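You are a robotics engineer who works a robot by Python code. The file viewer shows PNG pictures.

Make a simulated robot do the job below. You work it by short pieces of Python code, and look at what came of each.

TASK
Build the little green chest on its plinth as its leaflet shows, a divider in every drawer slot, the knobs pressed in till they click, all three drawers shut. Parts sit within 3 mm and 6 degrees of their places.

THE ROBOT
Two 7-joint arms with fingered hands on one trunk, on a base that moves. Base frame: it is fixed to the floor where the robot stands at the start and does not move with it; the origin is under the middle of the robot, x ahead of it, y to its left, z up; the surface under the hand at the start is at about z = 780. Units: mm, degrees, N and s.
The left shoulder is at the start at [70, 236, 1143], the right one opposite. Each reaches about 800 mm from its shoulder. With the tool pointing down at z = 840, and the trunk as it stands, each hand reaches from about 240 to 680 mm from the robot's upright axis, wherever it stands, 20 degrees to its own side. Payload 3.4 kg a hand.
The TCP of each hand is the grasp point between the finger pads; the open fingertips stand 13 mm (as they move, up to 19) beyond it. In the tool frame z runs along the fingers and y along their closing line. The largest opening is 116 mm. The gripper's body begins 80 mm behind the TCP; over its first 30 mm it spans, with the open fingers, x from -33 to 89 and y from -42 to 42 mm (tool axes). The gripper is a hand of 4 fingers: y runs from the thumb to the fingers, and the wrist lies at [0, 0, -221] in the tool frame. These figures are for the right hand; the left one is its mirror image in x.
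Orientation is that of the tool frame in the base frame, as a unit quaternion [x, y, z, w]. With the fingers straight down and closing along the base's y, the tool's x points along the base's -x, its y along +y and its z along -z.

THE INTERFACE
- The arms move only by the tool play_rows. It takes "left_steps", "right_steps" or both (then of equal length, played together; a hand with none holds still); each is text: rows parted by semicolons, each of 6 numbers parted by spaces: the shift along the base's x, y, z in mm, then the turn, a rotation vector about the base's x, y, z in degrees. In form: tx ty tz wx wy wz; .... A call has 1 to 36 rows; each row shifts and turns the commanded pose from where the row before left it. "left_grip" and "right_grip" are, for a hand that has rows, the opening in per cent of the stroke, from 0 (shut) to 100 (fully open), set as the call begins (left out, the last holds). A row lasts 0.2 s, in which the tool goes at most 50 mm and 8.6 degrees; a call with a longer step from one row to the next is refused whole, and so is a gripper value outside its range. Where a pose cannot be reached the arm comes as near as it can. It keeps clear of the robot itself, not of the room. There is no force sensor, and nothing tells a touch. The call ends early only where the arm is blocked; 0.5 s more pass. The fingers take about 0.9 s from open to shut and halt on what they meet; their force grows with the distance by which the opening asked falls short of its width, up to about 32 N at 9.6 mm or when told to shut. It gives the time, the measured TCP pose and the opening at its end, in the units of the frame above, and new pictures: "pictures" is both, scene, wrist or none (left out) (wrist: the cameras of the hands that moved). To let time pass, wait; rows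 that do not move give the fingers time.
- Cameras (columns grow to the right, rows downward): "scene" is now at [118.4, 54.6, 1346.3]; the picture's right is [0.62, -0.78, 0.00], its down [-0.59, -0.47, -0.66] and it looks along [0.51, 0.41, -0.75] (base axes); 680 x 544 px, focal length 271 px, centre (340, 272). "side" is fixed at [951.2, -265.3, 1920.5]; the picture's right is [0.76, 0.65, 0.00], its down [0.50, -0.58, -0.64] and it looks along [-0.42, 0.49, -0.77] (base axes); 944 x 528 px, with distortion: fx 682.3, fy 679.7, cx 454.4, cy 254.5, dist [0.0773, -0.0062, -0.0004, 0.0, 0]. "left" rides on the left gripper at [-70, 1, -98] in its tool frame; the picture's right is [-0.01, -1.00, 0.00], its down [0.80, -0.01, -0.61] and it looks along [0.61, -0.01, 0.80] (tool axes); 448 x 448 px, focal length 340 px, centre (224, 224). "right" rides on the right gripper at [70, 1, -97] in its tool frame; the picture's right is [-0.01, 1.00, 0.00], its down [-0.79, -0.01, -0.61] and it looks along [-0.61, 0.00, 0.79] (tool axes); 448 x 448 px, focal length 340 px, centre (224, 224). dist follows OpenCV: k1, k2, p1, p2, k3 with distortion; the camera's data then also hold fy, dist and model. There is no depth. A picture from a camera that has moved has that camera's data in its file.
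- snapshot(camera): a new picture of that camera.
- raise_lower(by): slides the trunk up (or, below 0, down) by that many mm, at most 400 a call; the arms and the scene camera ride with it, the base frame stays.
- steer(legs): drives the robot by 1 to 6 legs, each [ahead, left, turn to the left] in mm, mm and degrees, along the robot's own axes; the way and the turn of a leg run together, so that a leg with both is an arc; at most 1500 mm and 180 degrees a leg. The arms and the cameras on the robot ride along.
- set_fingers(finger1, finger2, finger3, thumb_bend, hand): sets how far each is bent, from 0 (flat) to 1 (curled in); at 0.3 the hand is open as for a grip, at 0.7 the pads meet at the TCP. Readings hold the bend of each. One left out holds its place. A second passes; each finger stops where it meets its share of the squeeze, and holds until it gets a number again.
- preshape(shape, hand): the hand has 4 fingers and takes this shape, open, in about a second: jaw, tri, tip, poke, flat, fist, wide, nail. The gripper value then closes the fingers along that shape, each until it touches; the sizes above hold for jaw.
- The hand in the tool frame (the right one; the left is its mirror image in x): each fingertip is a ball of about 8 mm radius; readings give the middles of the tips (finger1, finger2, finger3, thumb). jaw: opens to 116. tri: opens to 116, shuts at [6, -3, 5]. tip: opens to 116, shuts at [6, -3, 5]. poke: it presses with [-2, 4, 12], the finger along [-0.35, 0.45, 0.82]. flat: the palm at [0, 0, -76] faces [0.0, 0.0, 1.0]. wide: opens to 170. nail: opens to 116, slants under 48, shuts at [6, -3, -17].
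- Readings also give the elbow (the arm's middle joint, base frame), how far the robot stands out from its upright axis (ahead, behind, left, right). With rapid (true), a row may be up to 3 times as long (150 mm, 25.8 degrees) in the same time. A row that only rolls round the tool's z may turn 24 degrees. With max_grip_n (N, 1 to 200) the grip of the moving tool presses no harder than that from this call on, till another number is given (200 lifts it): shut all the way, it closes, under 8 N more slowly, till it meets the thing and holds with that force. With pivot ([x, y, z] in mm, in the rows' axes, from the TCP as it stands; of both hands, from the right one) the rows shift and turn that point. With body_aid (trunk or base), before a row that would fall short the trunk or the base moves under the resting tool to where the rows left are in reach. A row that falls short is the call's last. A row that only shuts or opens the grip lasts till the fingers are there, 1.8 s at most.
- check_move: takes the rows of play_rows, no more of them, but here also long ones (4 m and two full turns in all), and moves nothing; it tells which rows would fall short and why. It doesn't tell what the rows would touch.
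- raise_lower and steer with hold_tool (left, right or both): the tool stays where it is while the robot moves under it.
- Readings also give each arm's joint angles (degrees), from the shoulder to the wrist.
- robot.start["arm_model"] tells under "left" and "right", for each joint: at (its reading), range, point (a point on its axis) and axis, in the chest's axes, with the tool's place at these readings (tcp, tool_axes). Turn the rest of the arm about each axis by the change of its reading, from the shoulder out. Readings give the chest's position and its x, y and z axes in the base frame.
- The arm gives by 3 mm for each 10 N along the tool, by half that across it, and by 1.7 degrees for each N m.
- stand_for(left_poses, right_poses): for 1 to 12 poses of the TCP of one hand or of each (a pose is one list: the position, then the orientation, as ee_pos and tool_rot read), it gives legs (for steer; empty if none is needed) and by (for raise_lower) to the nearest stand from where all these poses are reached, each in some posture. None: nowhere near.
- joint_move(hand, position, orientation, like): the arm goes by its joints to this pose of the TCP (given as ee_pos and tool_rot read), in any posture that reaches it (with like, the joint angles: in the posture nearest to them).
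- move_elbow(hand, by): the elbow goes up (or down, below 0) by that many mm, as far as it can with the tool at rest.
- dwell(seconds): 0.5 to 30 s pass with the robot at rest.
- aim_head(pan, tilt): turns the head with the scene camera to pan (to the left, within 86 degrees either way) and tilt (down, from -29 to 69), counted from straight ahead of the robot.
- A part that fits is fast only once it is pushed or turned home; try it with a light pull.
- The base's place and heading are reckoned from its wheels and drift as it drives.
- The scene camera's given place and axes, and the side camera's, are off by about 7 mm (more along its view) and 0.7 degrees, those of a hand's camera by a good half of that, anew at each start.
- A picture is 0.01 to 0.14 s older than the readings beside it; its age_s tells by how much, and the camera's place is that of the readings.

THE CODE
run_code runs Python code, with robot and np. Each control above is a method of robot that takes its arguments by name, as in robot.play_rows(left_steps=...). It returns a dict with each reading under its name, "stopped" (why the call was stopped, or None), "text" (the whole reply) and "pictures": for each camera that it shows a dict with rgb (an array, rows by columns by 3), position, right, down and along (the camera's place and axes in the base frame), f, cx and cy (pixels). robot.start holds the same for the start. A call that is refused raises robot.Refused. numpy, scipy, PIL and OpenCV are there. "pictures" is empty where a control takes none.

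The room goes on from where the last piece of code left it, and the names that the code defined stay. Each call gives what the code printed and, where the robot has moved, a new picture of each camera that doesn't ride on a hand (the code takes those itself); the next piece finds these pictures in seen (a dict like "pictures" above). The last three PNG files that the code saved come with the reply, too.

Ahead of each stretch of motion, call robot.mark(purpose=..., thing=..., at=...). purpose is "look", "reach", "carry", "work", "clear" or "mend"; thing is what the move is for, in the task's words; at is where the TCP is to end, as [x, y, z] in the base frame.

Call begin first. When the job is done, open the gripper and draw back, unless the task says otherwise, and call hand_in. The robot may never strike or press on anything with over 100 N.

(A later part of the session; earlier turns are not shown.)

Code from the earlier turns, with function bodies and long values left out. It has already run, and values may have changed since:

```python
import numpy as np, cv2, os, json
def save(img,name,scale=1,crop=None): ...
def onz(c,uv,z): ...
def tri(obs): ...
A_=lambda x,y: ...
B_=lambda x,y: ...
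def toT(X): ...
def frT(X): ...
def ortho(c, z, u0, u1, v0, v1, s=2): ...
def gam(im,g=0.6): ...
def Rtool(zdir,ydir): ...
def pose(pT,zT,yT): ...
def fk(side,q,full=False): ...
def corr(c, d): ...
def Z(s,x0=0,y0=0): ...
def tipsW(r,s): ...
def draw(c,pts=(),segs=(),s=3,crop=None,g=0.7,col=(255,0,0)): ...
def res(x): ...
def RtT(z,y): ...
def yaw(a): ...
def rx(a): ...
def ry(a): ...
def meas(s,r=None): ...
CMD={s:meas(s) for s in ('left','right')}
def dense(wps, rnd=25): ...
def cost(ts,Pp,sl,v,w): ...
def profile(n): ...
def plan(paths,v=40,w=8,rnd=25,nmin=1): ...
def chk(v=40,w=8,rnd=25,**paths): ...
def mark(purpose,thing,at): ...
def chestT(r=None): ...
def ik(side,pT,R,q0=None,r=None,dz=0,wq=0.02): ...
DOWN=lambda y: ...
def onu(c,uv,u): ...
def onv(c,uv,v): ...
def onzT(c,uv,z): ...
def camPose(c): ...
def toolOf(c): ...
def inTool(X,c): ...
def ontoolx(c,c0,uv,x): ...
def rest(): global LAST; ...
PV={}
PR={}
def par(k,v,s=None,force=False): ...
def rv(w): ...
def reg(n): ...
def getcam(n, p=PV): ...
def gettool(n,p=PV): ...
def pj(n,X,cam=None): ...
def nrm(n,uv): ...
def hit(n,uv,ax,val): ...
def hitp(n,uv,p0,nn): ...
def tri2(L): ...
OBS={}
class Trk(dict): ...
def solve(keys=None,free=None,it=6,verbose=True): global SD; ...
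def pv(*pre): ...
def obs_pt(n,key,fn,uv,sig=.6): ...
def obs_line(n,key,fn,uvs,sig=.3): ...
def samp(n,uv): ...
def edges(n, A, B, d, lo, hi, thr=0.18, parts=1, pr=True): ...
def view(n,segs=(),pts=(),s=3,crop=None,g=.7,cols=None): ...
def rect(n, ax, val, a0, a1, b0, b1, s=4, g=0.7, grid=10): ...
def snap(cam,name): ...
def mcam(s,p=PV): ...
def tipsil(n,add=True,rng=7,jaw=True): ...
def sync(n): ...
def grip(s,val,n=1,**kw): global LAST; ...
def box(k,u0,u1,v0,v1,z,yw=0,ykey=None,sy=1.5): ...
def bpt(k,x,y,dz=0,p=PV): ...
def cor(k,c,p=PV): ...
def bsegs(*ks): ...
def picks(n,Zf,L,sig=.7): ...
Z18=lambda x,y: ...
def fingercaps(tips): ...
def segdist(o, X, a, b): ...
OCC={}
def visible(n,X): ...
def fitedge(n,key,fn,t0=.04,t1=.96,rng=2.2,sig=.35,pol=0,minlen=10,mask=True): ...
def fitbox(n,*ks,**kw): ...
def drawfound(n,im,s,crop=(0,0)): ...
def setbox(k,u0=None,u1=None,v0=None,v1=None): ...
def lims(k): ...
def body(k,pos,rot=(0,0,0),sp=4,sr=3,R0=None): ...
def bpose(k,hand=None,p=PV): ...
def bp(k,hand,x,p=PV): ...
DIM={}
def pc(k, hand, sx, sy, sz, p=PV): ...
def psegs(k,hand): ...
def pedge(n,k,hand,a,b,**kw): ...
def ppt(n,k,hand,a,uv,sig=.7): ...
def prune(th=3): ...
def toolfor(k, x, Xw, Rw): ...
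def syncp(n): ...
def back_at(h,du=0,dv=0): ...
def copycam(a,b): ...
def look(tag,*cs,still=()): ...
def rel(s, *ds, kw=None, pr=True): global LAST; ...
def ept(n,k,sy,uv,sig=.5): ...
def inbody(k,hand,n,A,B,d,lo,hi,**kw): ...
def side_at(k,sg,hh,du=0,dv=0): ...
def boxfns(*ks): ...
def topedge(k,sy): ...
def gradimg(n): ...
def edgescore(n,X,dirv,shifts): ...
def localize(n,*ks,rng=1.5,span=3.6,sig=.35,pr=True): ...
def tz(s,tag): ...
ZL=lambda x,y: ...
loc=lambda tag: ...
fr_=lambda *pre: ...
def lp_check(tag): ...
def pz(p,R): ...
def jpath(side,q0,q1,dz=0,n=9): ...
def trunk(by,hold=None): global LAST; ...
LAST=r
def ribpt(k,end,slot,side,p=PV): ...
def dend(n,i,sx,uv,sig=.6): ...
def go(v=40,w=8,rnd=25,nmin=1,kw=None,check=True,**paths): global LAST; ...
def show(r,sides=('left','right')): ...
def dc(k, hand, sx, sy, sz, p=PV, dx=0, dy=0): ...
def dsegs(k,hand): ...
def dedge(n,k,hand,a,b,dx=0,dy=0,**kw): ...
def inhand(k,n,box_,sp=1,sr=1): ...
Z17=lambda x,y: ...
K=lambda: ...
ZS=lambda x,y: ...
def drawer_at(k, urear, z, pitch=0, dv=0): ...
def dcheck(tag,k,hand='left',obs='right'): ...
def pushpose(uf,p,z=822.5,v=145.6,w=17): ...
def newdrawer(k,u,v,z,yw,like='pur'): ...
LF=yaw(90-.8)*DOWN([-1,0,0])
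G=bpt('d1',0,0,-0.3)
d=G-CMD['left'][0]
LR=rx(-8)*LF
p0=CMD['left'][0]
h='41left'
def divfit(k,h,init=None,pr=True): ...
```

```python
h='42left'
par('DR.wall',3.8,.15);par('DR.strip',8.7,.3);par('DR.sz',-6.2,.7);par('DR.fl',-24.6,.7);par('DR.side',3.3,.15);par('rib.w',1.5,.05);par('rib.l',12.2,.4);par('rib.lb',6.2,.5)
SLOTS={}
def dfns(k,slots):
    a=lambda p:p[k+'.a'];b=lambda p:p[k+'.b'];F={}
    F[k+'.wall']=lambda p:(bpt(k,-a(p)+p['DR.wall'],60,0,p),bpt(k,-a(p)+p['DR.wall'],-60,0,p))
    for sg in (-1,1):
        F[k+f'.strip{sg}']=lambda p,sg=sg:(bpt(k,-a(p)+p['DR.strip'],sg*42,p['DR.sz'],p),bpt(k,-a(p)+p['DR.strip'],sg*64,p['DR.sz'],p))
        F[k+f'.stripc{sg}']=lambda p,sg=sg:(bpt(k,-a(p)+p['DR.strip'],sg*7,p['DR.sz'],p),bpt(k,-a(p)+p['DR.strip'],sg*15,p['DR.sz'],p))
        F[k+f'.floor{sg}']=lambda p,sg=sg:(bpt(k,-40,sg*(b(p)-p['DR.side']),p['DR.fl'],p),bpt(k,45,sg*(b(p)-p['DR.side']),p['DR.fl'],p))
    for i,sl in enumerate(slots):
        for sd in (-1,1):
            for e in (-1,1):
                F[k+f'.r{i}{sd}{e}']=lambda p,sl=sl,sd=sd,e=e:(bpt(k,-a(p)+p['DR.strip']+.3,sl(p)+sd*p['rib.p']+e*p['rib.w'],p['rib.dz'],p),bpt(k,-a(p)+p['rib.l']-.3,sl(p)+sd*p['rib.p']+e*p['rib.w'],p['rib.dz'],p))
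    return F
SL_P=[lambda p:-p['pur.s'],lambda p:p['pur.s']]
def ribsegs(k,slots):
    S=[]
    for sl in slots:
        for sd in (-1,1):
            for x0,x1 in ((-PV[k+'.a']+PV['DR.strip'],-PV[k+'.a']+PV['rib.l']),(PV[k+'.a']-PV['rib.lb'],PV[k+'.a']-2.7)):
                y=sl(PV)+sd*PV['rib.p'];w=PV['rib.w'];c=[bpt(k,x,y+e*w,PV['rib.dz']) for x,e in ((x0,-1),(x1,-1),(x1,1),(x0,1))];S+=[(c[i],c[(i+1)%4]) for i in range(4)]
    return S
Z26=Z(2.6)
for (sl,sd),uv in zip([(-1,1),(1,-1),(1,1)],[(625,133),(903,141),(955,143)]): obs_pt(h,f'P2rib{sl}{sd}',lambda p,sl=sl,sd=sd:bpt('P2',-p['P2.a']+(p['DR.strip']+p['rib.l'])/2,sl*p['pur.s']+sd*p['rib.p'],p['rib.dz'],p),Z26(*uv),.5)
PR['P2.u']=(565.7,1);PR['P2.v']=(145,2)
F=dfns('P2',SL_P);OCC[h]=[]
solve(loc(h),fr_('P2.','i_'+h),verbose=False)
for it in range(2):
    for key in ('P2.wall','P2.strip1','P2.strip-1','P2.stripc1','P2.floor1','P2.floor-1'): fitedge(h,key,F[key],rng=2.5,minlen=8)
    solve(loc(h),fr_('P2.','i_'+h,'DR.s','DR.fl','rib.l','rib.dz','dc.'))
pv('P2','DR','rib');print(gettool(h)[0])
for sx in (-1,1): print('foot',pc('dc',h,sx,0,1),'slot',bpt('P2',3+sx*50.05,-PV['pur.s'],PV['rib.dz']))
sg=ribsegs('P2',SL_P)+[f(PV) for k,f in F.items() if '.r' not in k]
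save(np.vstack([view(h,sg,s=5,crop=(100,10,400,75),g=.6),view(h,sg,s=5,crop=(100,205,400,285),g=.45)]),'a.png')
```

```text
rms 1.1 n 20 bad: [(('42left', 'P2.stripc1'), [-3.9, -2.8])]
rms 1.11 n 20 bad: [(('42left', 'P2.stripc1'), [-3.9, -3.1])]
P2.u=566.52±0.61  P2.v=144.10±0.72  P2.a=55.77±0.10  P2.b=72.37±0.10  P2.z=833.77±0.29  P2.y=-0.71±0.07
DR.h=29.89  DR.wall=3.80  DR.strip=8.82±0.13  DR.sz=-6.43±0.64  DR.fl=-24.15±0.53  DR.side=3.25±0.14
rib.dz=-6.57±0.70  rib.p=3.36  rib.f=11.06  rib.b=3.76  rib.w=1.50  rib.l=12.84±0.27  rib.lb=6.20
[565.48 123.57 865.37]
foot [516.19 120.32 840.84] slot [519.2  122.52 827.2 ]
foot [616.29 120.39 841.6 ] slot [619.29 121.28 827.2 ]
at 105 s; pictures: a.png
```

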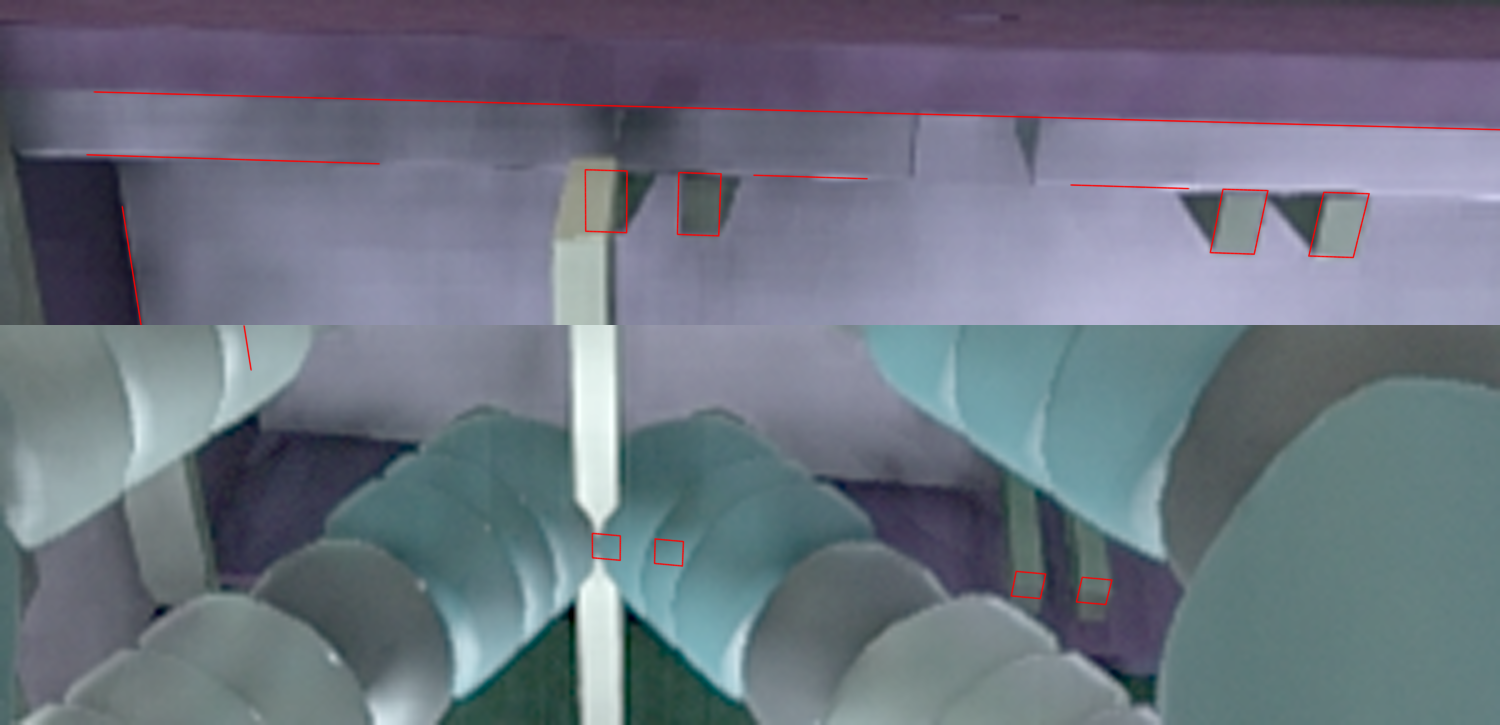

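```python
OBS.pop((h,'P2.stripc1'),None)
for k in ('DR.wall','DR.strip','DR.sz','DR.fl','DR.side','rib.dz','rib.l'): PR[k]=(PV[k],.1)
def ribfit(h,k,slots,span=3.2,pr=True):
    # place of the drawer k against this picture's camera
    F=dfns(k,slots);F.pop(k+'.stripc1');F.pop(k+'.stripc-1')
    for q in [q for q in OBS if q[1].startswith(k)]: del OBS[q]
    g=np.arange(-span,span+.01,.2);S=np.stack(np.meshgrid(g,g,[0.]),-1).reshape(-1,3);sc=np.zeros(len(S));vis={}
    for key,fn in F.items():
        A,B=fn(PV);X=A+(B-A)*np.linspace(.04,.96,24)[:,None];ok=visible(h,X);vis[key]=ok.mean()>.25
        if ok.sum()<6: continue
        e=edgescore(h,X[ok],B-A,-S);sc+=e/(e.max()+.1)*(.5 if '.r' in key else 1)
    b=S[(sc-.02*(S**2).sum(1)).argmax()];PV[k+'.u']+=b[0];PV[k+'.v']+=b[1];PR[k+'.u']=(PV[k+'.u'],2);PR[k+'.v']=(PV[k+'.v'],2);PR[k+'.y']=(PV[k+'.y'],.5)
    for it in range(2):
        for key,fn in F.items():
            if vis[key]: fitedge(h,key,fn,rng=1.4,minlen=4 if '.r' in key else 10,sig=.6 if '.r' in key else .35,t0=.1,t1=.9)
        solve([q for q in OBS if q[0]==h and q[1].startswith(k)],lambda u:u in(k+'.u',k+'.v',k+'.y',k+'.z'),verbose=False)
    L=[q for q in OBS if q[0]==h and q[1].startswith(k)]
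    if pr: print(k,np.array([PV[k+'.'+x] for x in 'uvyz']),len(L),'edges rms',np.sqrt(np.mean(np.concatenate([OBS[q](PV) for q in L])**2)).round(2))
def divocc(k,h):
    C=np.array([pc(k,h,sx,sy,sz) for sx in(-1,1) for sy in(-1,1) for sz in(0,1)]);lo,hi=C.min(0),C.max(0);return (lo[0],hi[0],lo[1],hi[1],lo[2],hi[2])
def footerr(kd,h,k,sl):
    E=[];t=np.radians(PV[k+'.y']);Q=rv([0,0,PV[k+'.y']])
    for sx in (-1,1): E.append(Q.T@(pc(kd,h,sx,0,1)-bpt(k,-PV[k+'.a']+PV['DR.strip']+.2+(sx+1)*PV['DV.W']/2,sl(PV),PV['rib.dz'])))
    tilt=np.degrees(np.arctan2(*(pc(kd,h,0,0,0)-pc(kd,h,0,0,1))[1:]));print('foot front',E[0],'rear',E[1],'lean',round(tilt,1),'slip z',round(PV[kd+'.p2'],1));return np.array(E)
def dvlook(tag,prev,k,slots,i):
    look(tag,'left');h=tag+'left';kd='dv'+tag;divfit(kd,h,prev,pr=False);OCC[h]=[divocc(kd,h)];ribfit(h,k,slots);sync(h);return kd,h,footerr(kd,h,k,slots[i])
def footmove(kd,h,E,want,dyaw=True,n=2,s='left'):
    # shift the foot's middle from its error to 'want'; take the yaw out about the foot's middle
    e=E.mean(0);wz=-np.degrees((E[1,1]-E[0,1])/100) if dyaw else 0;d=np.asarray(want)-e
    return rel(s,*[tuple(d/n)+(0,0,wz/n)]*n)
sync(h);E=footerr('dc',h,'P2',SL_P[0])
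r=footmove('dc',h,E,[-1.6,0,4.5],n=3)
kd,h,E=dvlook('43','dc','P2',SL_P,0)
```

```text
foot front [-3.28 -2.23 13.64] rear [-3.29 -0.93 14.4 ] lean 6.0 slip z 1.2
left [564.7 125.8 855.2] err [-2.5  0.6 -0.6] rot [-0.4  0.1  0.2] w 0.1 q [  47   10  -85   91 -130   80  161] 
P2 [566.27 143.72  -0.78 833.44] 7 edges rms 0.57
foot front [-2.93  0.96  3.13] rear [-2.94  0.65  4.31] lean 6.7 slip z 1.3
at 107 s; pictures: scene, side
```

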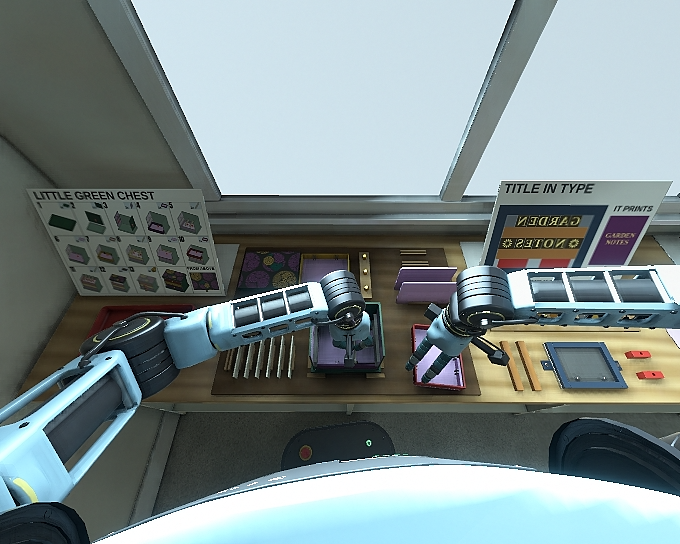

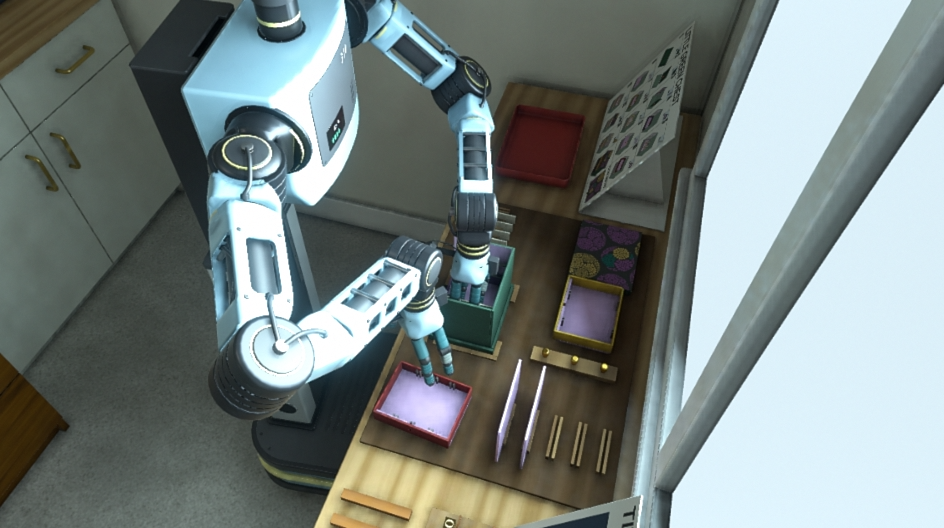

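```python
r=footmove(kd,h,E,[.5,-.1,3.2],dyaw=False)
kd,h,E=dvlook('44',kd,'P2',SL_P,0)
def dvview(kd,h,k,slots,lines=True):
    sg=(ribsegs(k,slots) if lines else [])
    return np.hstack([view(h,sg,s=8,crop=(180,15,260,80),g=.6),view(h,s=8,crop=(180,15,260,80),g=.6),view(h,s=5.2,crop=(190,225,250,325),g=.45)])
save(dvview(kd,h,'P2',SL_P),'a.png')
```

```text
left [568.8 125.4 854.8] err [-0.2  0.6  0.5] rot [ 0.  -0.   0.1] w 0.1 q [  47   10  -85   90 -130   80  161] 
P2 [566.6  144.6   -0.67 833.67] 9 edges rms 0.47
foot front [0.49 0.58 2.7 ] rear [0.49 0.33 3.1 ] lean 6.2 slip z 1.0
at 108 s; pictures: scene, side, a.png
```

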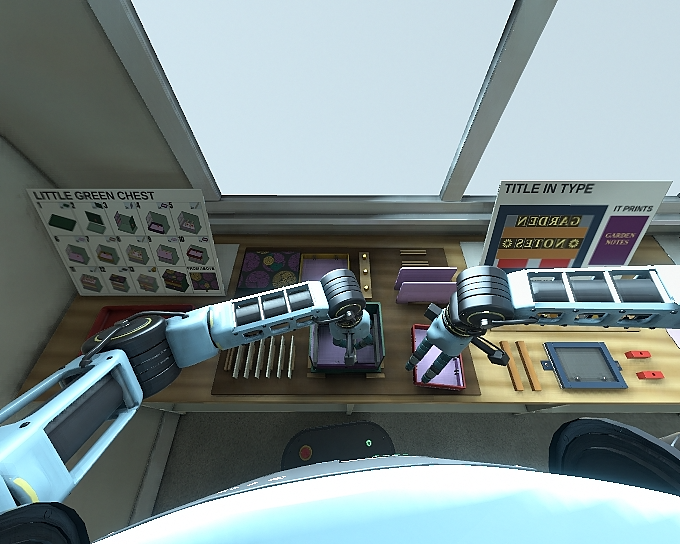

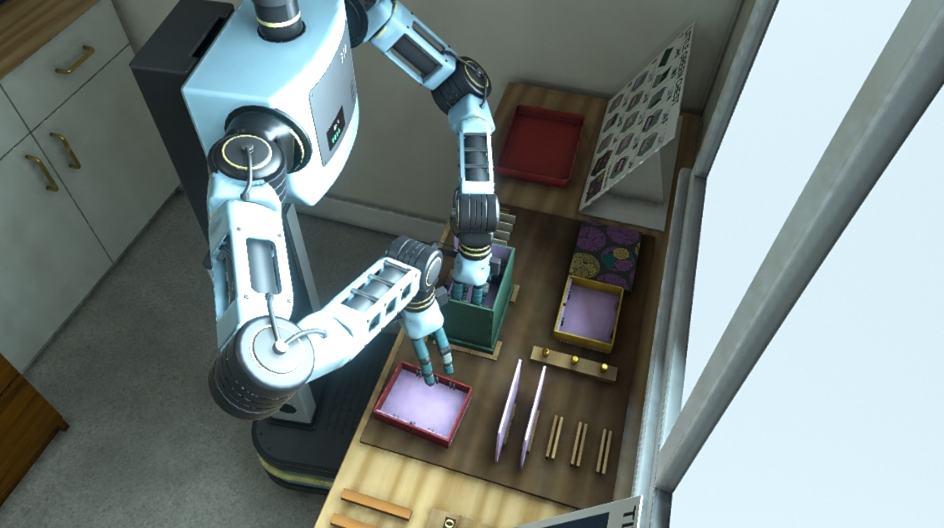

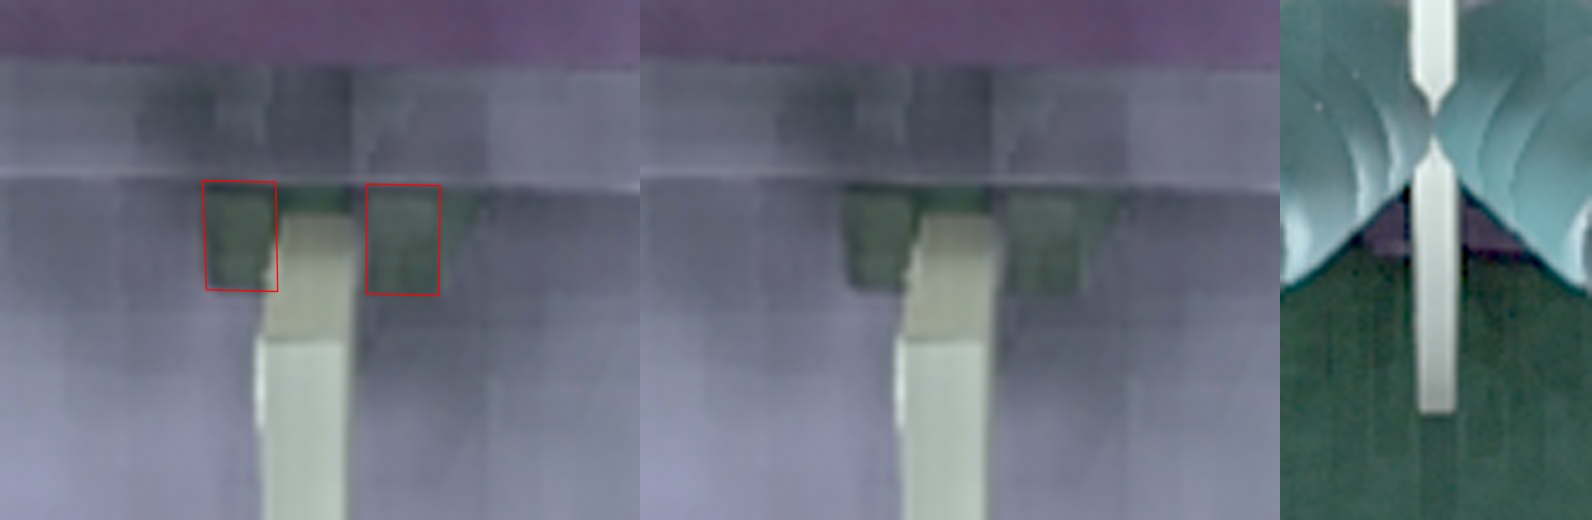

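```python
mark('work','divider',[568.5,123,843])
r=rel('left',(-.1,-.5,-2.5),(0,-.4,-1.8),(0,-.7,-2),(0,-.4,-1.7))
kd,h,E=dvlook('45',kd,'P2',SL_P,0)
save(dvview(kd,h,'P2',SL_P),'a.png')
```

```text
left [568.1 123.5 846.4] err [-1.3 -0.5  0.4] rot [ 0.2 -0.1 -0.1] w 0.1 q [  47    9  -85   88 -130   79  160] 
P2 [566.37 143.38  -0.65 833.08] 8 edges rms 0.57
foot front [ 0.78 -0.15 -6.06] rear [ 0.78 -0.33 -4.79] lean 6.1 slip z 1.6
at 109 s; pictures: scene, side, a.png
```

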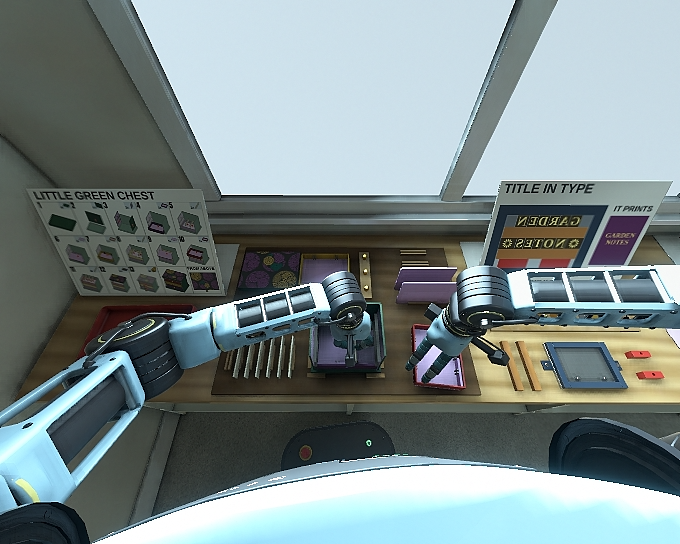

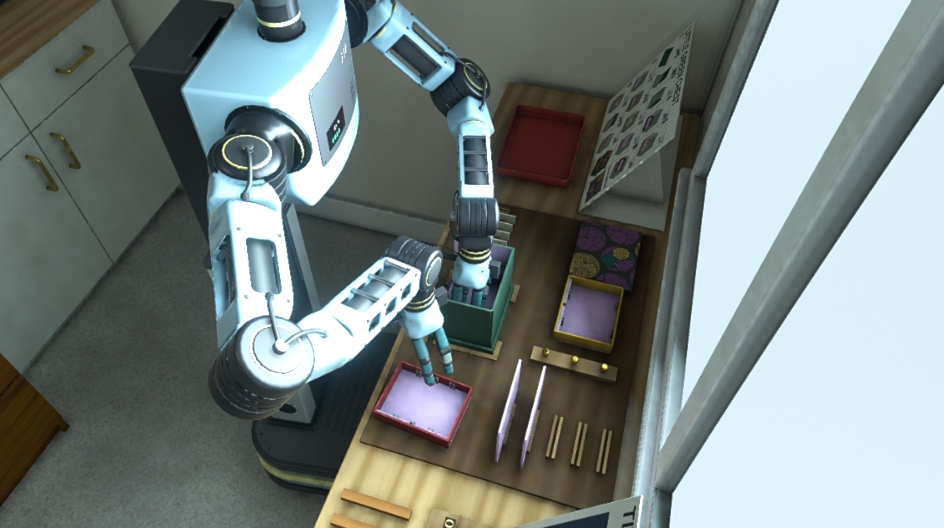

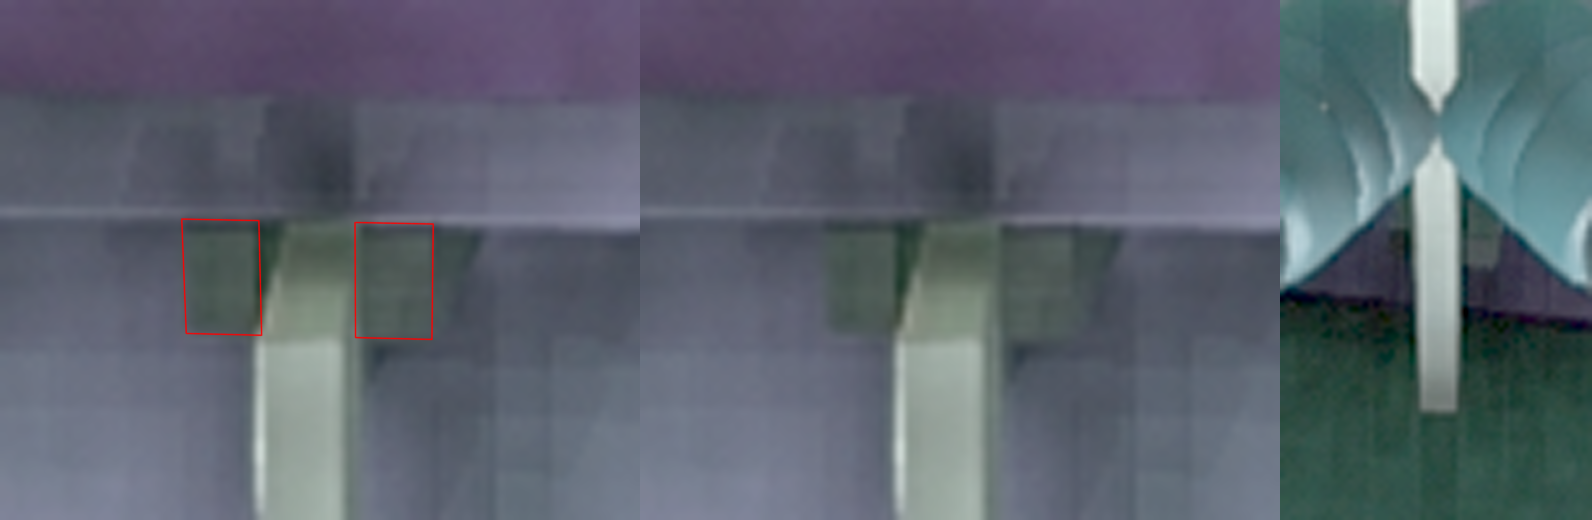

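```python
r=rel('left',(-.2,-.3,-2))
r=rel('left',(0,.4,0),(0,.3,0),(0,0,0),kw=dict(left_grip=6))
look('46','left');h='46left';OCC[h]=[];ribfit(h,'P2',SL_P)
def seated(k,sl):
    f=lambda x,y,z:bpt(k,-PV[k+'.a']+PV['DR.strip']+.6+x,sl(PV)+y,PV['DR.fl']+z)
    C=[(x,y,z) for x in(0,100) for y in(-1.57,1.57) for z in(0,PV['DV.H'])]
    return [(f(*a),f(*b)) for i,a in enumerate(C) for b in C[i+1:] if sum(x!=y for x,y in zip(a,b))==1 and a[2]>0]
save(np.hstack([view(h,seated('P2',SL_P[0]),s=2.6,crop=(150,10,300,310),g=.55),view(h,s=2.6,crop=(150,10,300,310),g=.55)]),'a.png')
```

```text
left [567.8 122.1 845.1] err [-1.1 -1.6  1.5] rot [0.2 0.  0. ] w 0.1 q [  46    9  -85   88 -130   78  160] 
left [569.9 125.6 844. ] err [1.  1.1 0.4] rot [0. 0. 0.] w 6.7 q [  46    9  -85   88 -130   78  160] 
P2 [567.41 143.86  -0.63 833.62] 11 edges rms 1.11
at 111 s; pictures: scene, side, a.png
```

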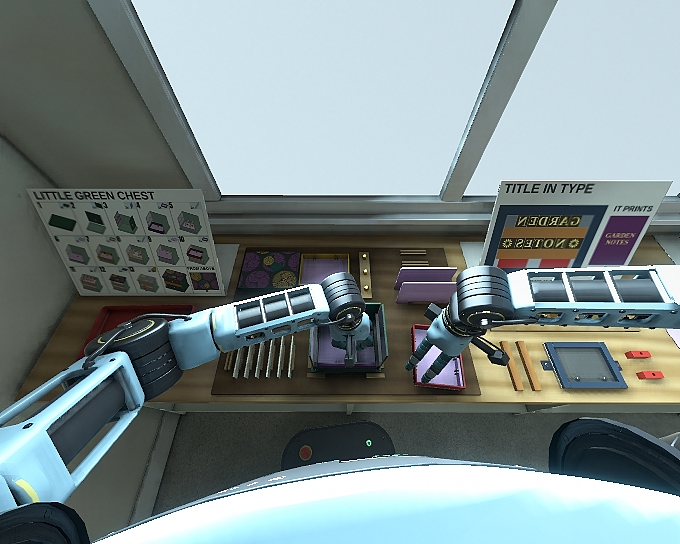

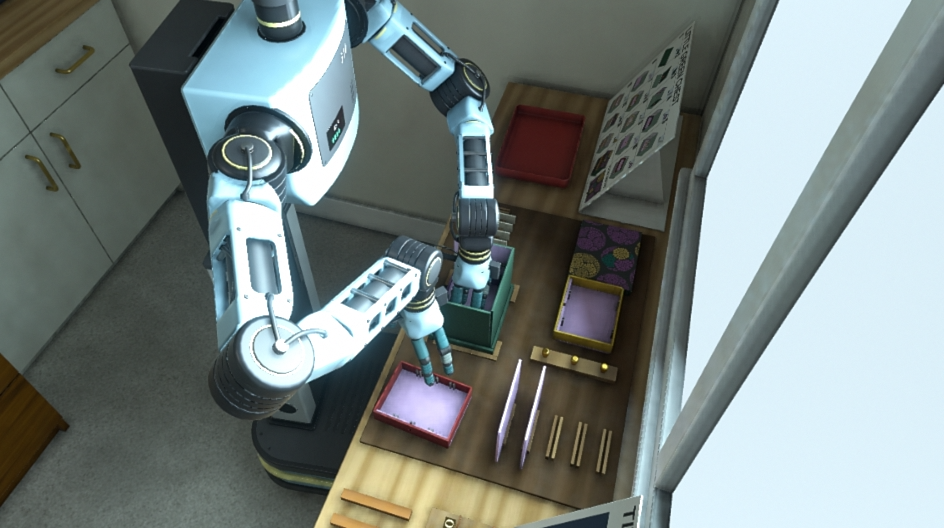

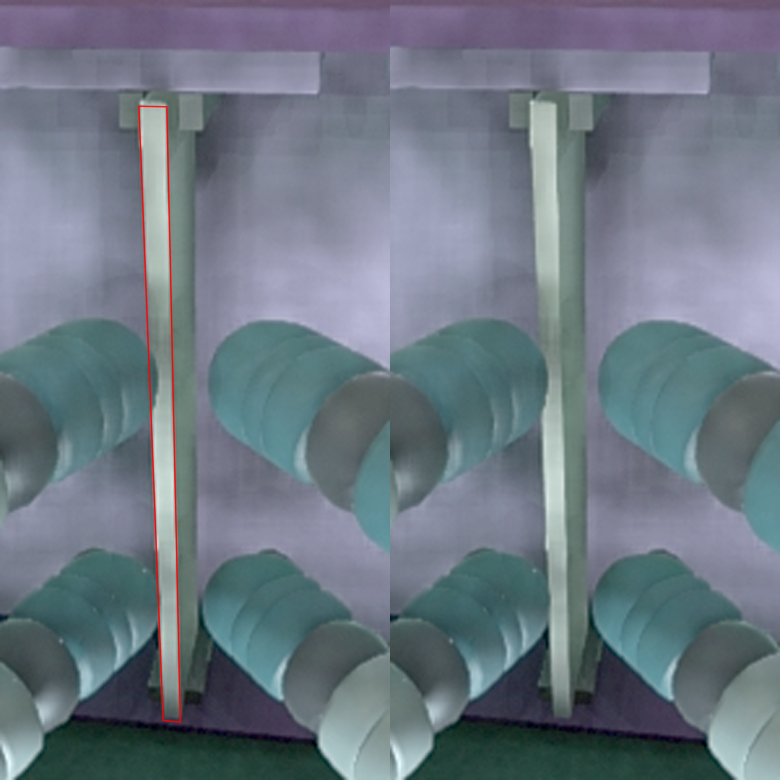

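```python
def pick_div(i,tag,via,force=16):
    G=bpt(f'd{i}',0,0,-1.0);mark('reach','divider',G)
    go(left=via+[(G+[0,0,70],LF),(G+[0,0,24],LF)],v=42,rnd=30,kw=dict(left_grip=6) if LAST['left_width']>10 else None)
    look(tag,'left');h=tag+'left';OCC[h]=[]
    ks=[f'd{j}:lr' for j in range(i,min(i+4,8))]
    ends={f'd{j}e{sx}':(lambda p,j=j,sx=sx:(bpt(f'd{j}',sx*p[f'd{j}.a'],-1.5,0,p),bpt(f'd{j}',sx*p[f'd{j}.a'],1.5,0,p))) for j in (i,) for sx in (-1,1)}
    localize(h,*ks,'lid:f',ends,pr=False)
    for key,fn in ends.items(): fitedge(h,key,fn,rng=3,t0=.2,t1=.8,minlen=2,mask=False)
    solve(loc(h),fr_('i_'+h),verbose=False)
    sync(h);d=G-CMD['left'][0];print('to go',d,len(loc(h)),np.array([PV[f'i_{h}_{j}'] for j in range(3)]))
    assert np.abs(d[:2]).max()<6 and len(loc(h))>=3
    rel('left',(d[0]*.7,d[1]*.7,-8),(d[0]*.3,d[1]*.3,-8),(0,0,(d[2]+16)*.65),(0,0,(d[2]+16)*.35))
    grip('left',0,max_grip_n=force);look(tag+'g','left');divfit('dv'+tag+'g',tag+'gleft',pr=False);print('in grip',bpose('dv'+tag+'g')[0])
    return 'dv'+tag+'g'
def carry_div(k,sl,tilt,ztop=968):
    R=rx(tilt)*LF;s=np.sin(np.radians(tilt));F=bpt(k,1.0,sl(PV),PV['rib.dz']+12.5);T=F-R.apply([0,0,23])
    mark('carry','divider',T+[2,0,-20]);p0=CMD['left'][0]
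    go(left=[(p0+[0,0,14],CMD['left'][1])],v=8)
    zt=max(ztop,T[2]+25);up=T+[0,-s*min(zt-T[2],70)*.6,zt-T[2]]
    go(left=[(np.array([p0[0]+3,p0[1]-(8 if p0[1]>320 else 0),905]),LF),(np.array([552,min(272,p0[1]),zt]),rx(tilt*.3)*LF),(up,R),(T+(up-T)*.5,R),(T,R)],v=40,rnd=25)
sync(h);p0=CMD['left'][0]
mark('clear','divider',p0+[0,8,60])
r=go(left=[(p0+[0,3,20],CMD['left'][1])],v=12)
kd=pick_div(2,'47',[(p0+[-4,16,120],LR),([552,275,965],rx(-3)*LF)])
carry_div('P2',SL_P[1],8)
kd,h,E=dvlook('48',kd,'P2',SL_P,1)
save(view(h,ribsegs('P2',SL_P)+psegs(kd,h),s=2,g=.6),'a.png')
```

```text
left [569.4 126.  864.7] err [-0.8 -2.9  1.7] rot [-0.  -0.2  0.1] w 6.7 q [  48   10  -84   91 -129   81  161] 
left [543.8 408.4 836.8] err [ 0.1 -2.   2.8] rot [ 0.   0.  -0.3] w 6.5 q [  41   56  -79  112 -127   73  141] 
to go [  0.09   1.15 -25.49] 11 [-0.63  0.43 -0.79]
left [543.  409.4 809.7] err [-0.7 -0.9 -0.3] rot [ 0.1 -0.1 -0.2] w 6.5 q [  39   54  -80  108 -129   70  140] 
left [542.8 409.7 809.6] err [-0.9 -0.6 -0.4] rot [ 0.1 -0.1 -0.2] w 0.2 q [  39   54  -80  108 -129   70  140] 
[[-18.6, 6.4, 3.7], [18.9, 6.2, 4.7], [18.6, -6.4, 3.6], [-18.0, -5.9, 4.5]]
in grip [ 0.1   0.65 -3.05]
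left [544.3 409.3 823.4] err [ 0.6 -1.1 -0.6] rot [ 0.1 -0.1 -0.2] w 0.2 q [  40   55  -79  110 -128   72  141] 
left [568.4 163.4 861.8] err [-0.2  0.6 -0.5] rot [ 0.4 -0.  -0.2] w 0.3 q [  52    5  -89   86 -130   94  165] 
P2 [566.44 143.16  -0.78 833.8 ] 8 edges rms 1.36
foot front [-0.84  1.66 15.78] rear [-0.84  2.17 15.3 ] lean -10.5 slip z -3.0
at 123 s; pictures: scene, side, a.png
```

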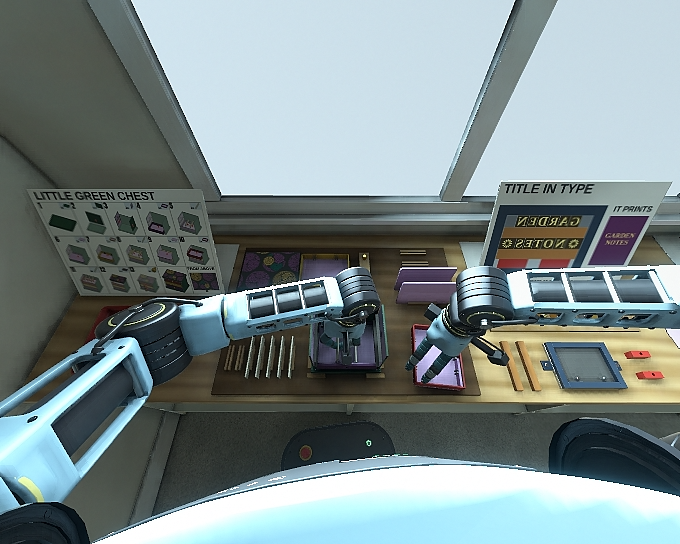

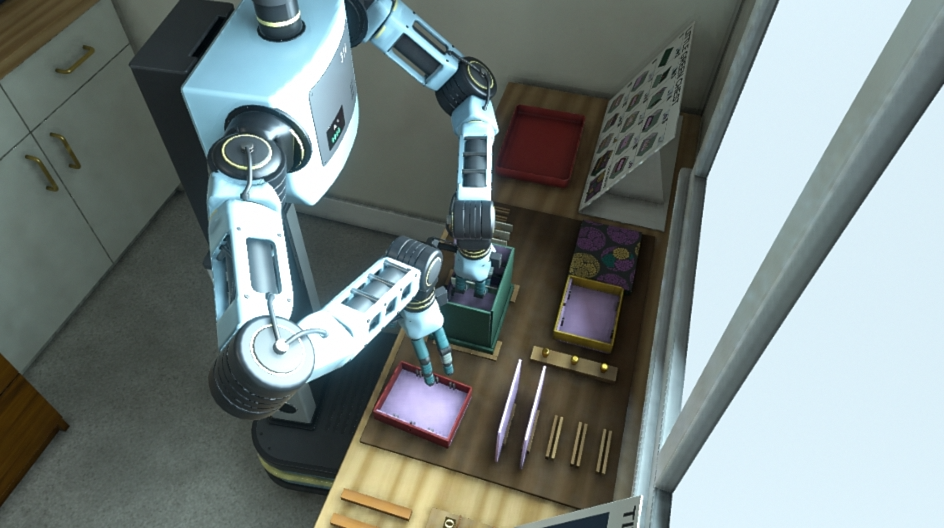

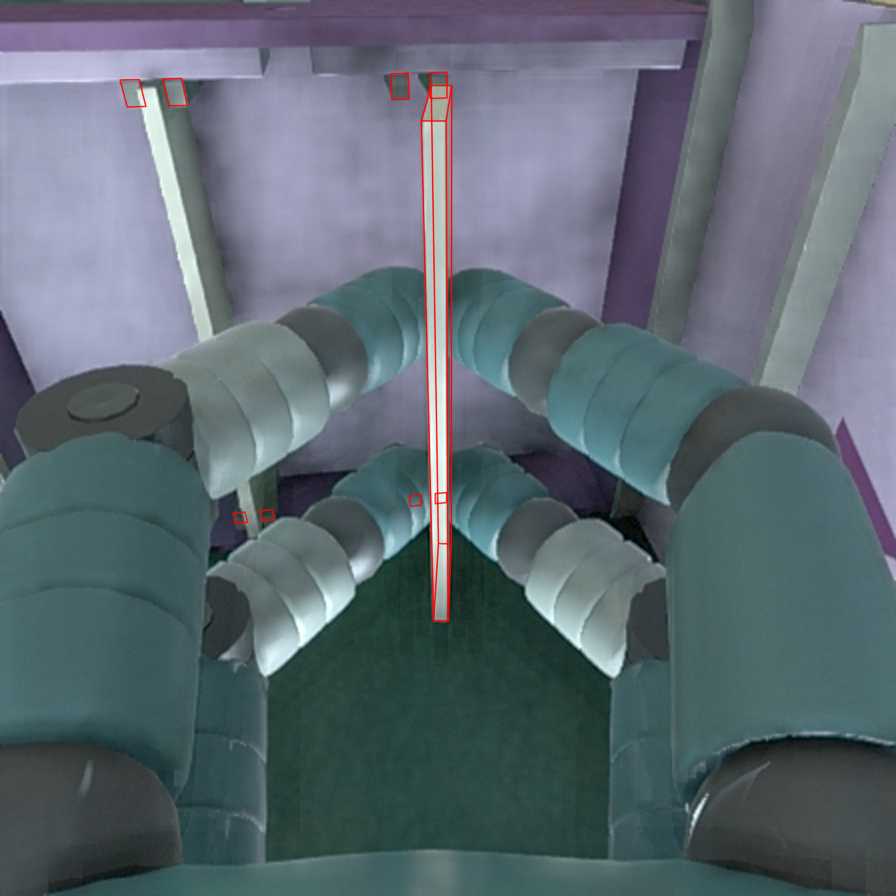

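```python
def to_mouth(E,s='left'):
    e=E.mean(0);wz=-np.degrees((E[1,1]-E[0,1])/100);wz=wz if abs(wz)>.25 else 0;d=np.array([-1.5,0,4.6])-e
    return rel(s,(d[0]*.7,d[1]*.7,d[2]*.3,0,0,wz*.7),(d[0]*.3,d[1]*.3,d[2]*.45,0,0,wz*.3),(0,0,d[2]*.25),(1.2,0,-.6),(.8,0,-.4))
r=to_mouth(E)
kd,h,E=dvlook('49',kd,'P2',SL_P,1)
save(dvview(kd,h,'P2',SL_P),'a.png')
```

```text
left [570.  161.4 850.6] err [-0.3 -0.6 -0.1] rot [ 0.   0.1 -0.3] w 1.0 q [  51    4  -90   84 -131   92  164] 
P2 [566.48 143.29  -0.82 834.03] 8 edges rms 1.27
foot front [ 0.3  -0.32  3.43] rear [ 0.29 -1.37  2.8 ] lean -10.3 slip z -2.9
at 125 s; pictures: scene, side, a.png
```

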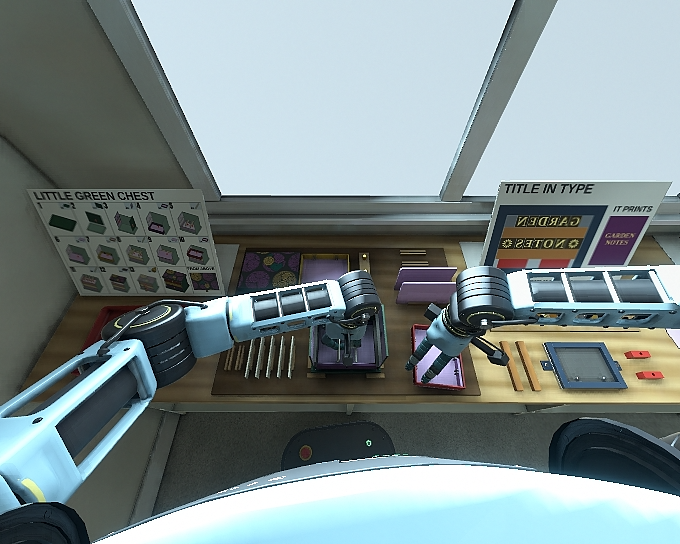

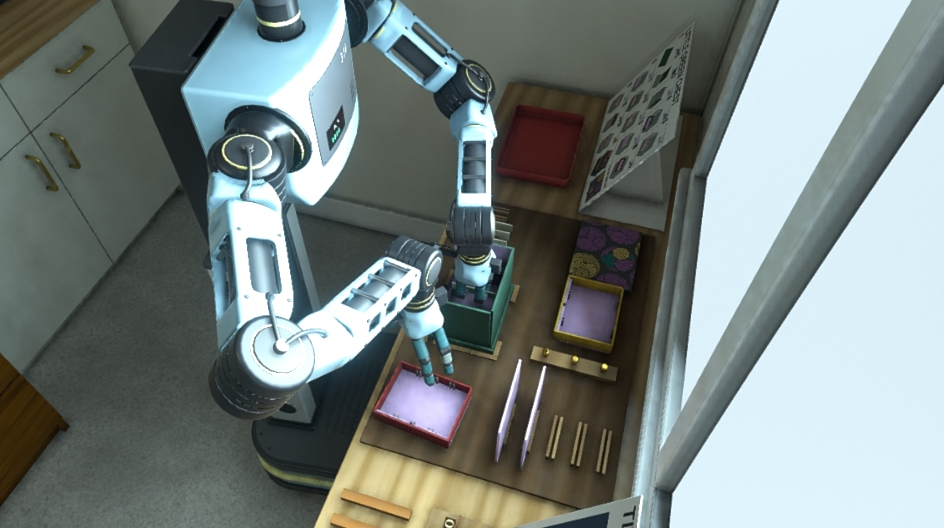

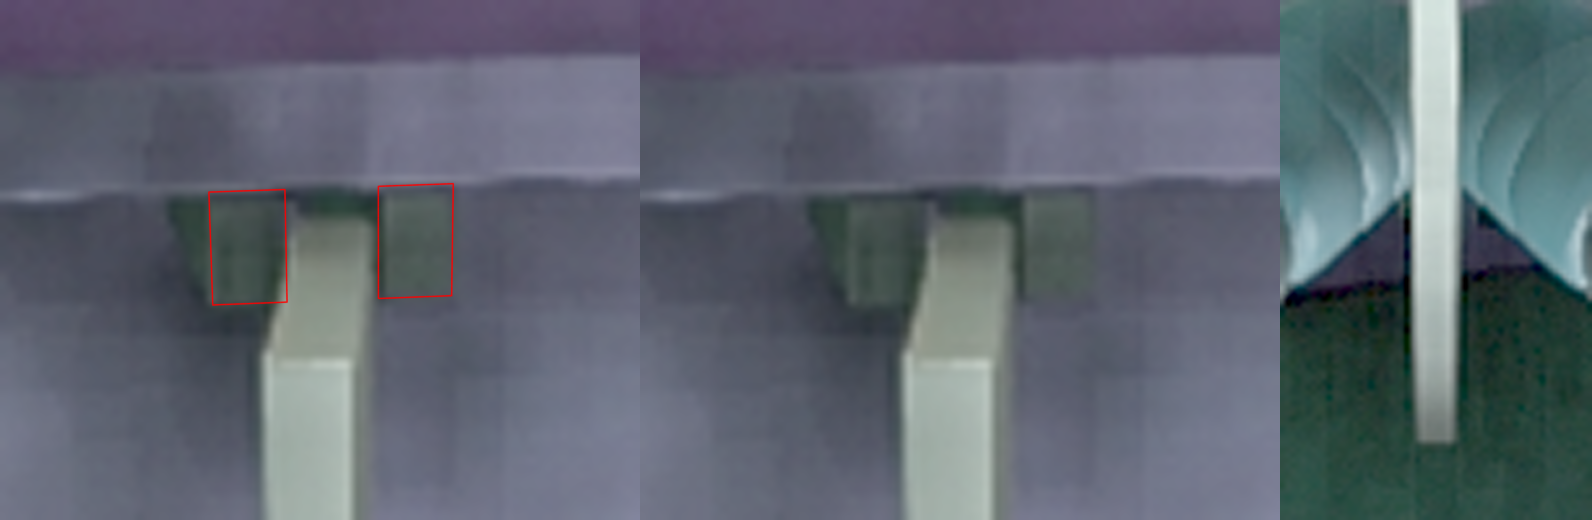

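```python
def insert_div(kd,h,E,tag,k,slots,i,tries=3):
    for t in range(tries):
        if np.abs(E[:,1]).max()<.55 and E[0,0]>-.05: break
        r=footmove(kd,h,E,[.45,0,min(E[:,2].mean(),3.4)],dyaw=abs(E[1,1]-E[0,1])>.45,n=1)
        kd,h,E=dvlook(f'{tag}{"abcd"[t]}',kd,k,slots,i)
    else:
        if np.abs(E[:,1]).max()>.7: print('not lined up');return kd,h,E,False
    lean=np.arctan2(*(pc(kd,h,0,0,0)-pc(kd,h,0,0,1))[1:]);top=-np.tan(lean)*17;z=E[:,2].mean();e=-E[:,1].mean()
    mark('work','divider',CMD['left'][0]+[0,top,-z-7])
    rel('left',(0,e,-z+.4),(0,top*.15,-1.8),(0,top*.35,-2),(0,top*.25,-2))
    kd,h,E=dvlook(tag+'i',kd,k,slots,i)
    return kd,h,E,bool(E[:,2].max()<-3)
kd,h,E,ok=insert_div(kd,h,E,'50','P2',SL_P,1);print(ok)
save(dvview(kd,h,'P2',SL_P),'a.png')
```

```text
left [570.  161.7 850.8] err [-0.4 -0.3  0.2] rot [ 0.   0.1 -0.5] w 1.0 q [  51    4  -90   84 -131   92  164] 
P2 [566.81 143.29  -0.77 833.76] 7 edges rms 0.67
foot front [ 0.17 -0.31  3.43] rear [ 0.17 -0.63  2.63] lean -10.4 slip z -2.8
left [568.6 161.3 850.5] err [-2.1 -0.7  0.2] rot [ 0. -0. -0.] w 1.0 q [  51    4  -90   84 -131   92  164] 
P2 [565.99 142.03  -0.72 833.97] 7 edges rms 1.89
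foot front [0.25 1.15 3.01] rear [0.25 0.87 2.13] lean -10.3 slip z -2.9
left [568.8 161.  850.2] err [-1.1  0.2  0.2] rot [ 0.1 -0.  -0.1] w 1.0 q [  51    4  -90   84 -131   92  164] 
P2 [565.99 141.87  -0.76 833.87] 6 edges rms 1.95
foot front [0.49 0.91 2.61] rear [0.49 0.78 1.86] lean -10.3 slip z -2.8
not lined up
False
at 126 s; pictures: scene, side, a.png
```

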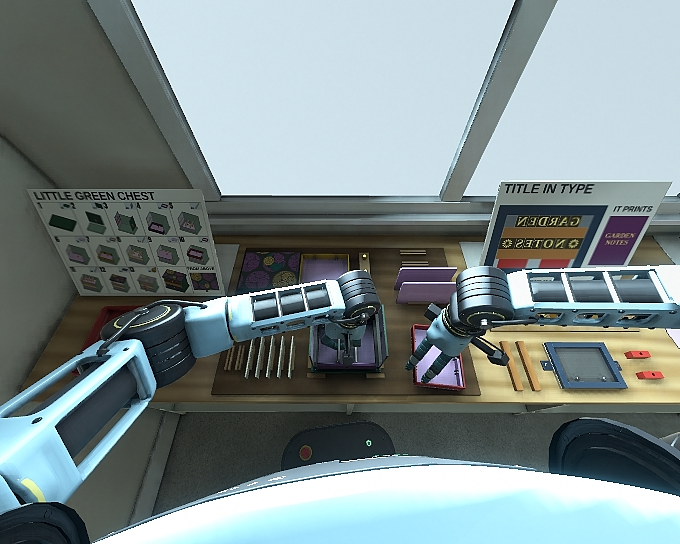

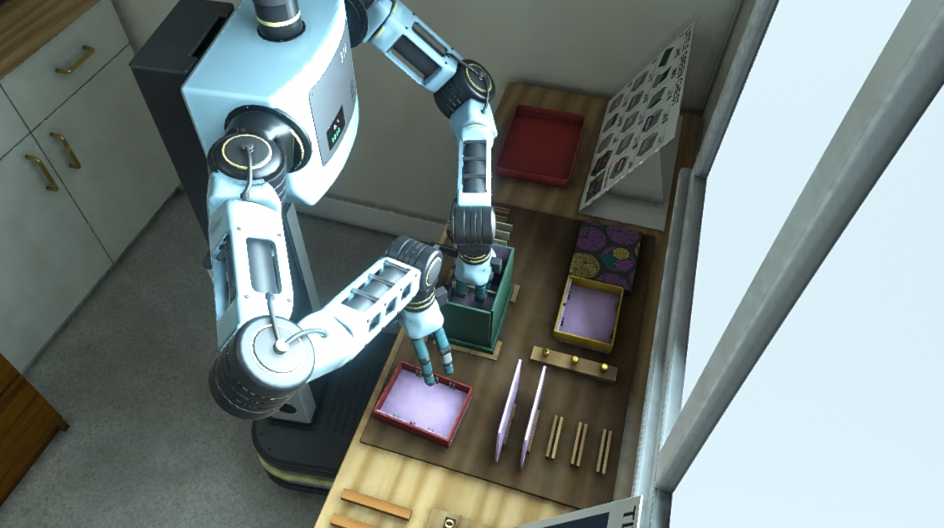

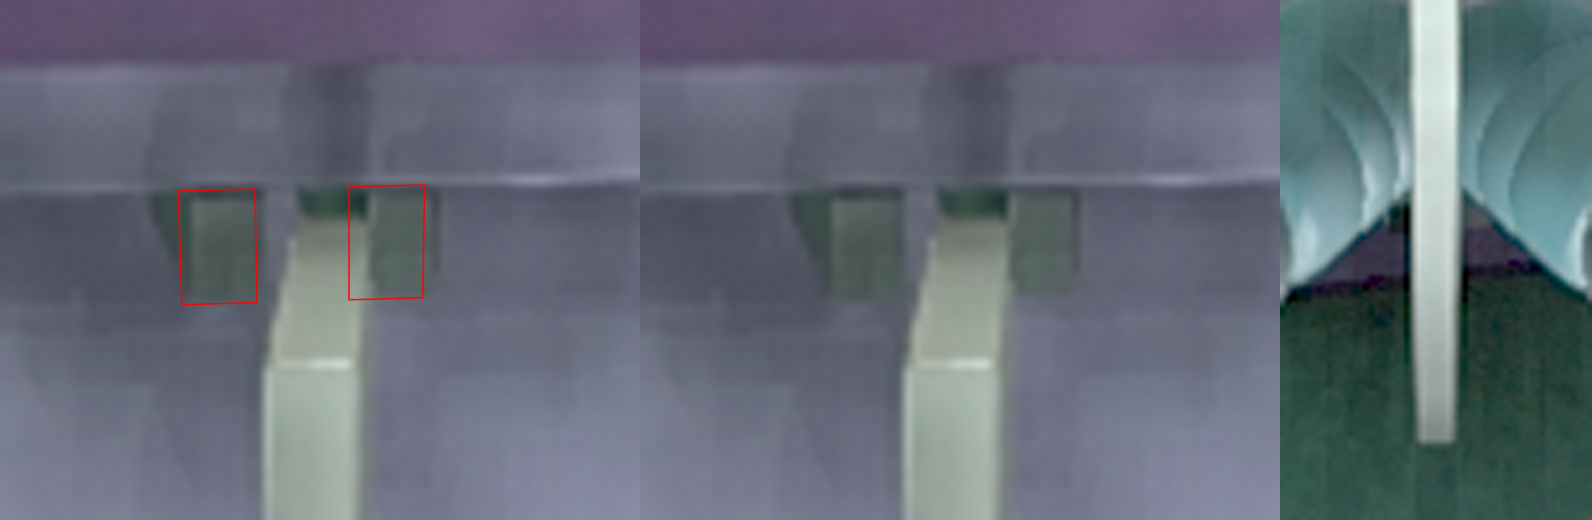

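```python
mark('work','divider',[569,163.5,841])
r=rel('left',(0,-.45,-1.6),(0,0,-1.5),(0,.5,-1.5),(0,1.1,-2),(0,.8,-2))
kd,h,E=dvlook('51',kd,'P2',SL_P,1)
save(dvview(kd,h,'P2',SL_P),'a.png')
```

```text
left [569.2 161.9 843.6] err [-0.8 -1.6  2.5] rot [ 0.  -0.1 -0.2] w 1.2 q [  50    4  -90   83 -132   91  164] 
P2 [565.99 143.39  -0.77 833.37] 8 edges rms 1.12
foot front [-0.2   0.3  -2.63] rear [-0.2   0.64 -3.68] lean -10.1 slip z -3.5
at 128 s; pictures: scene, side, a.png
```

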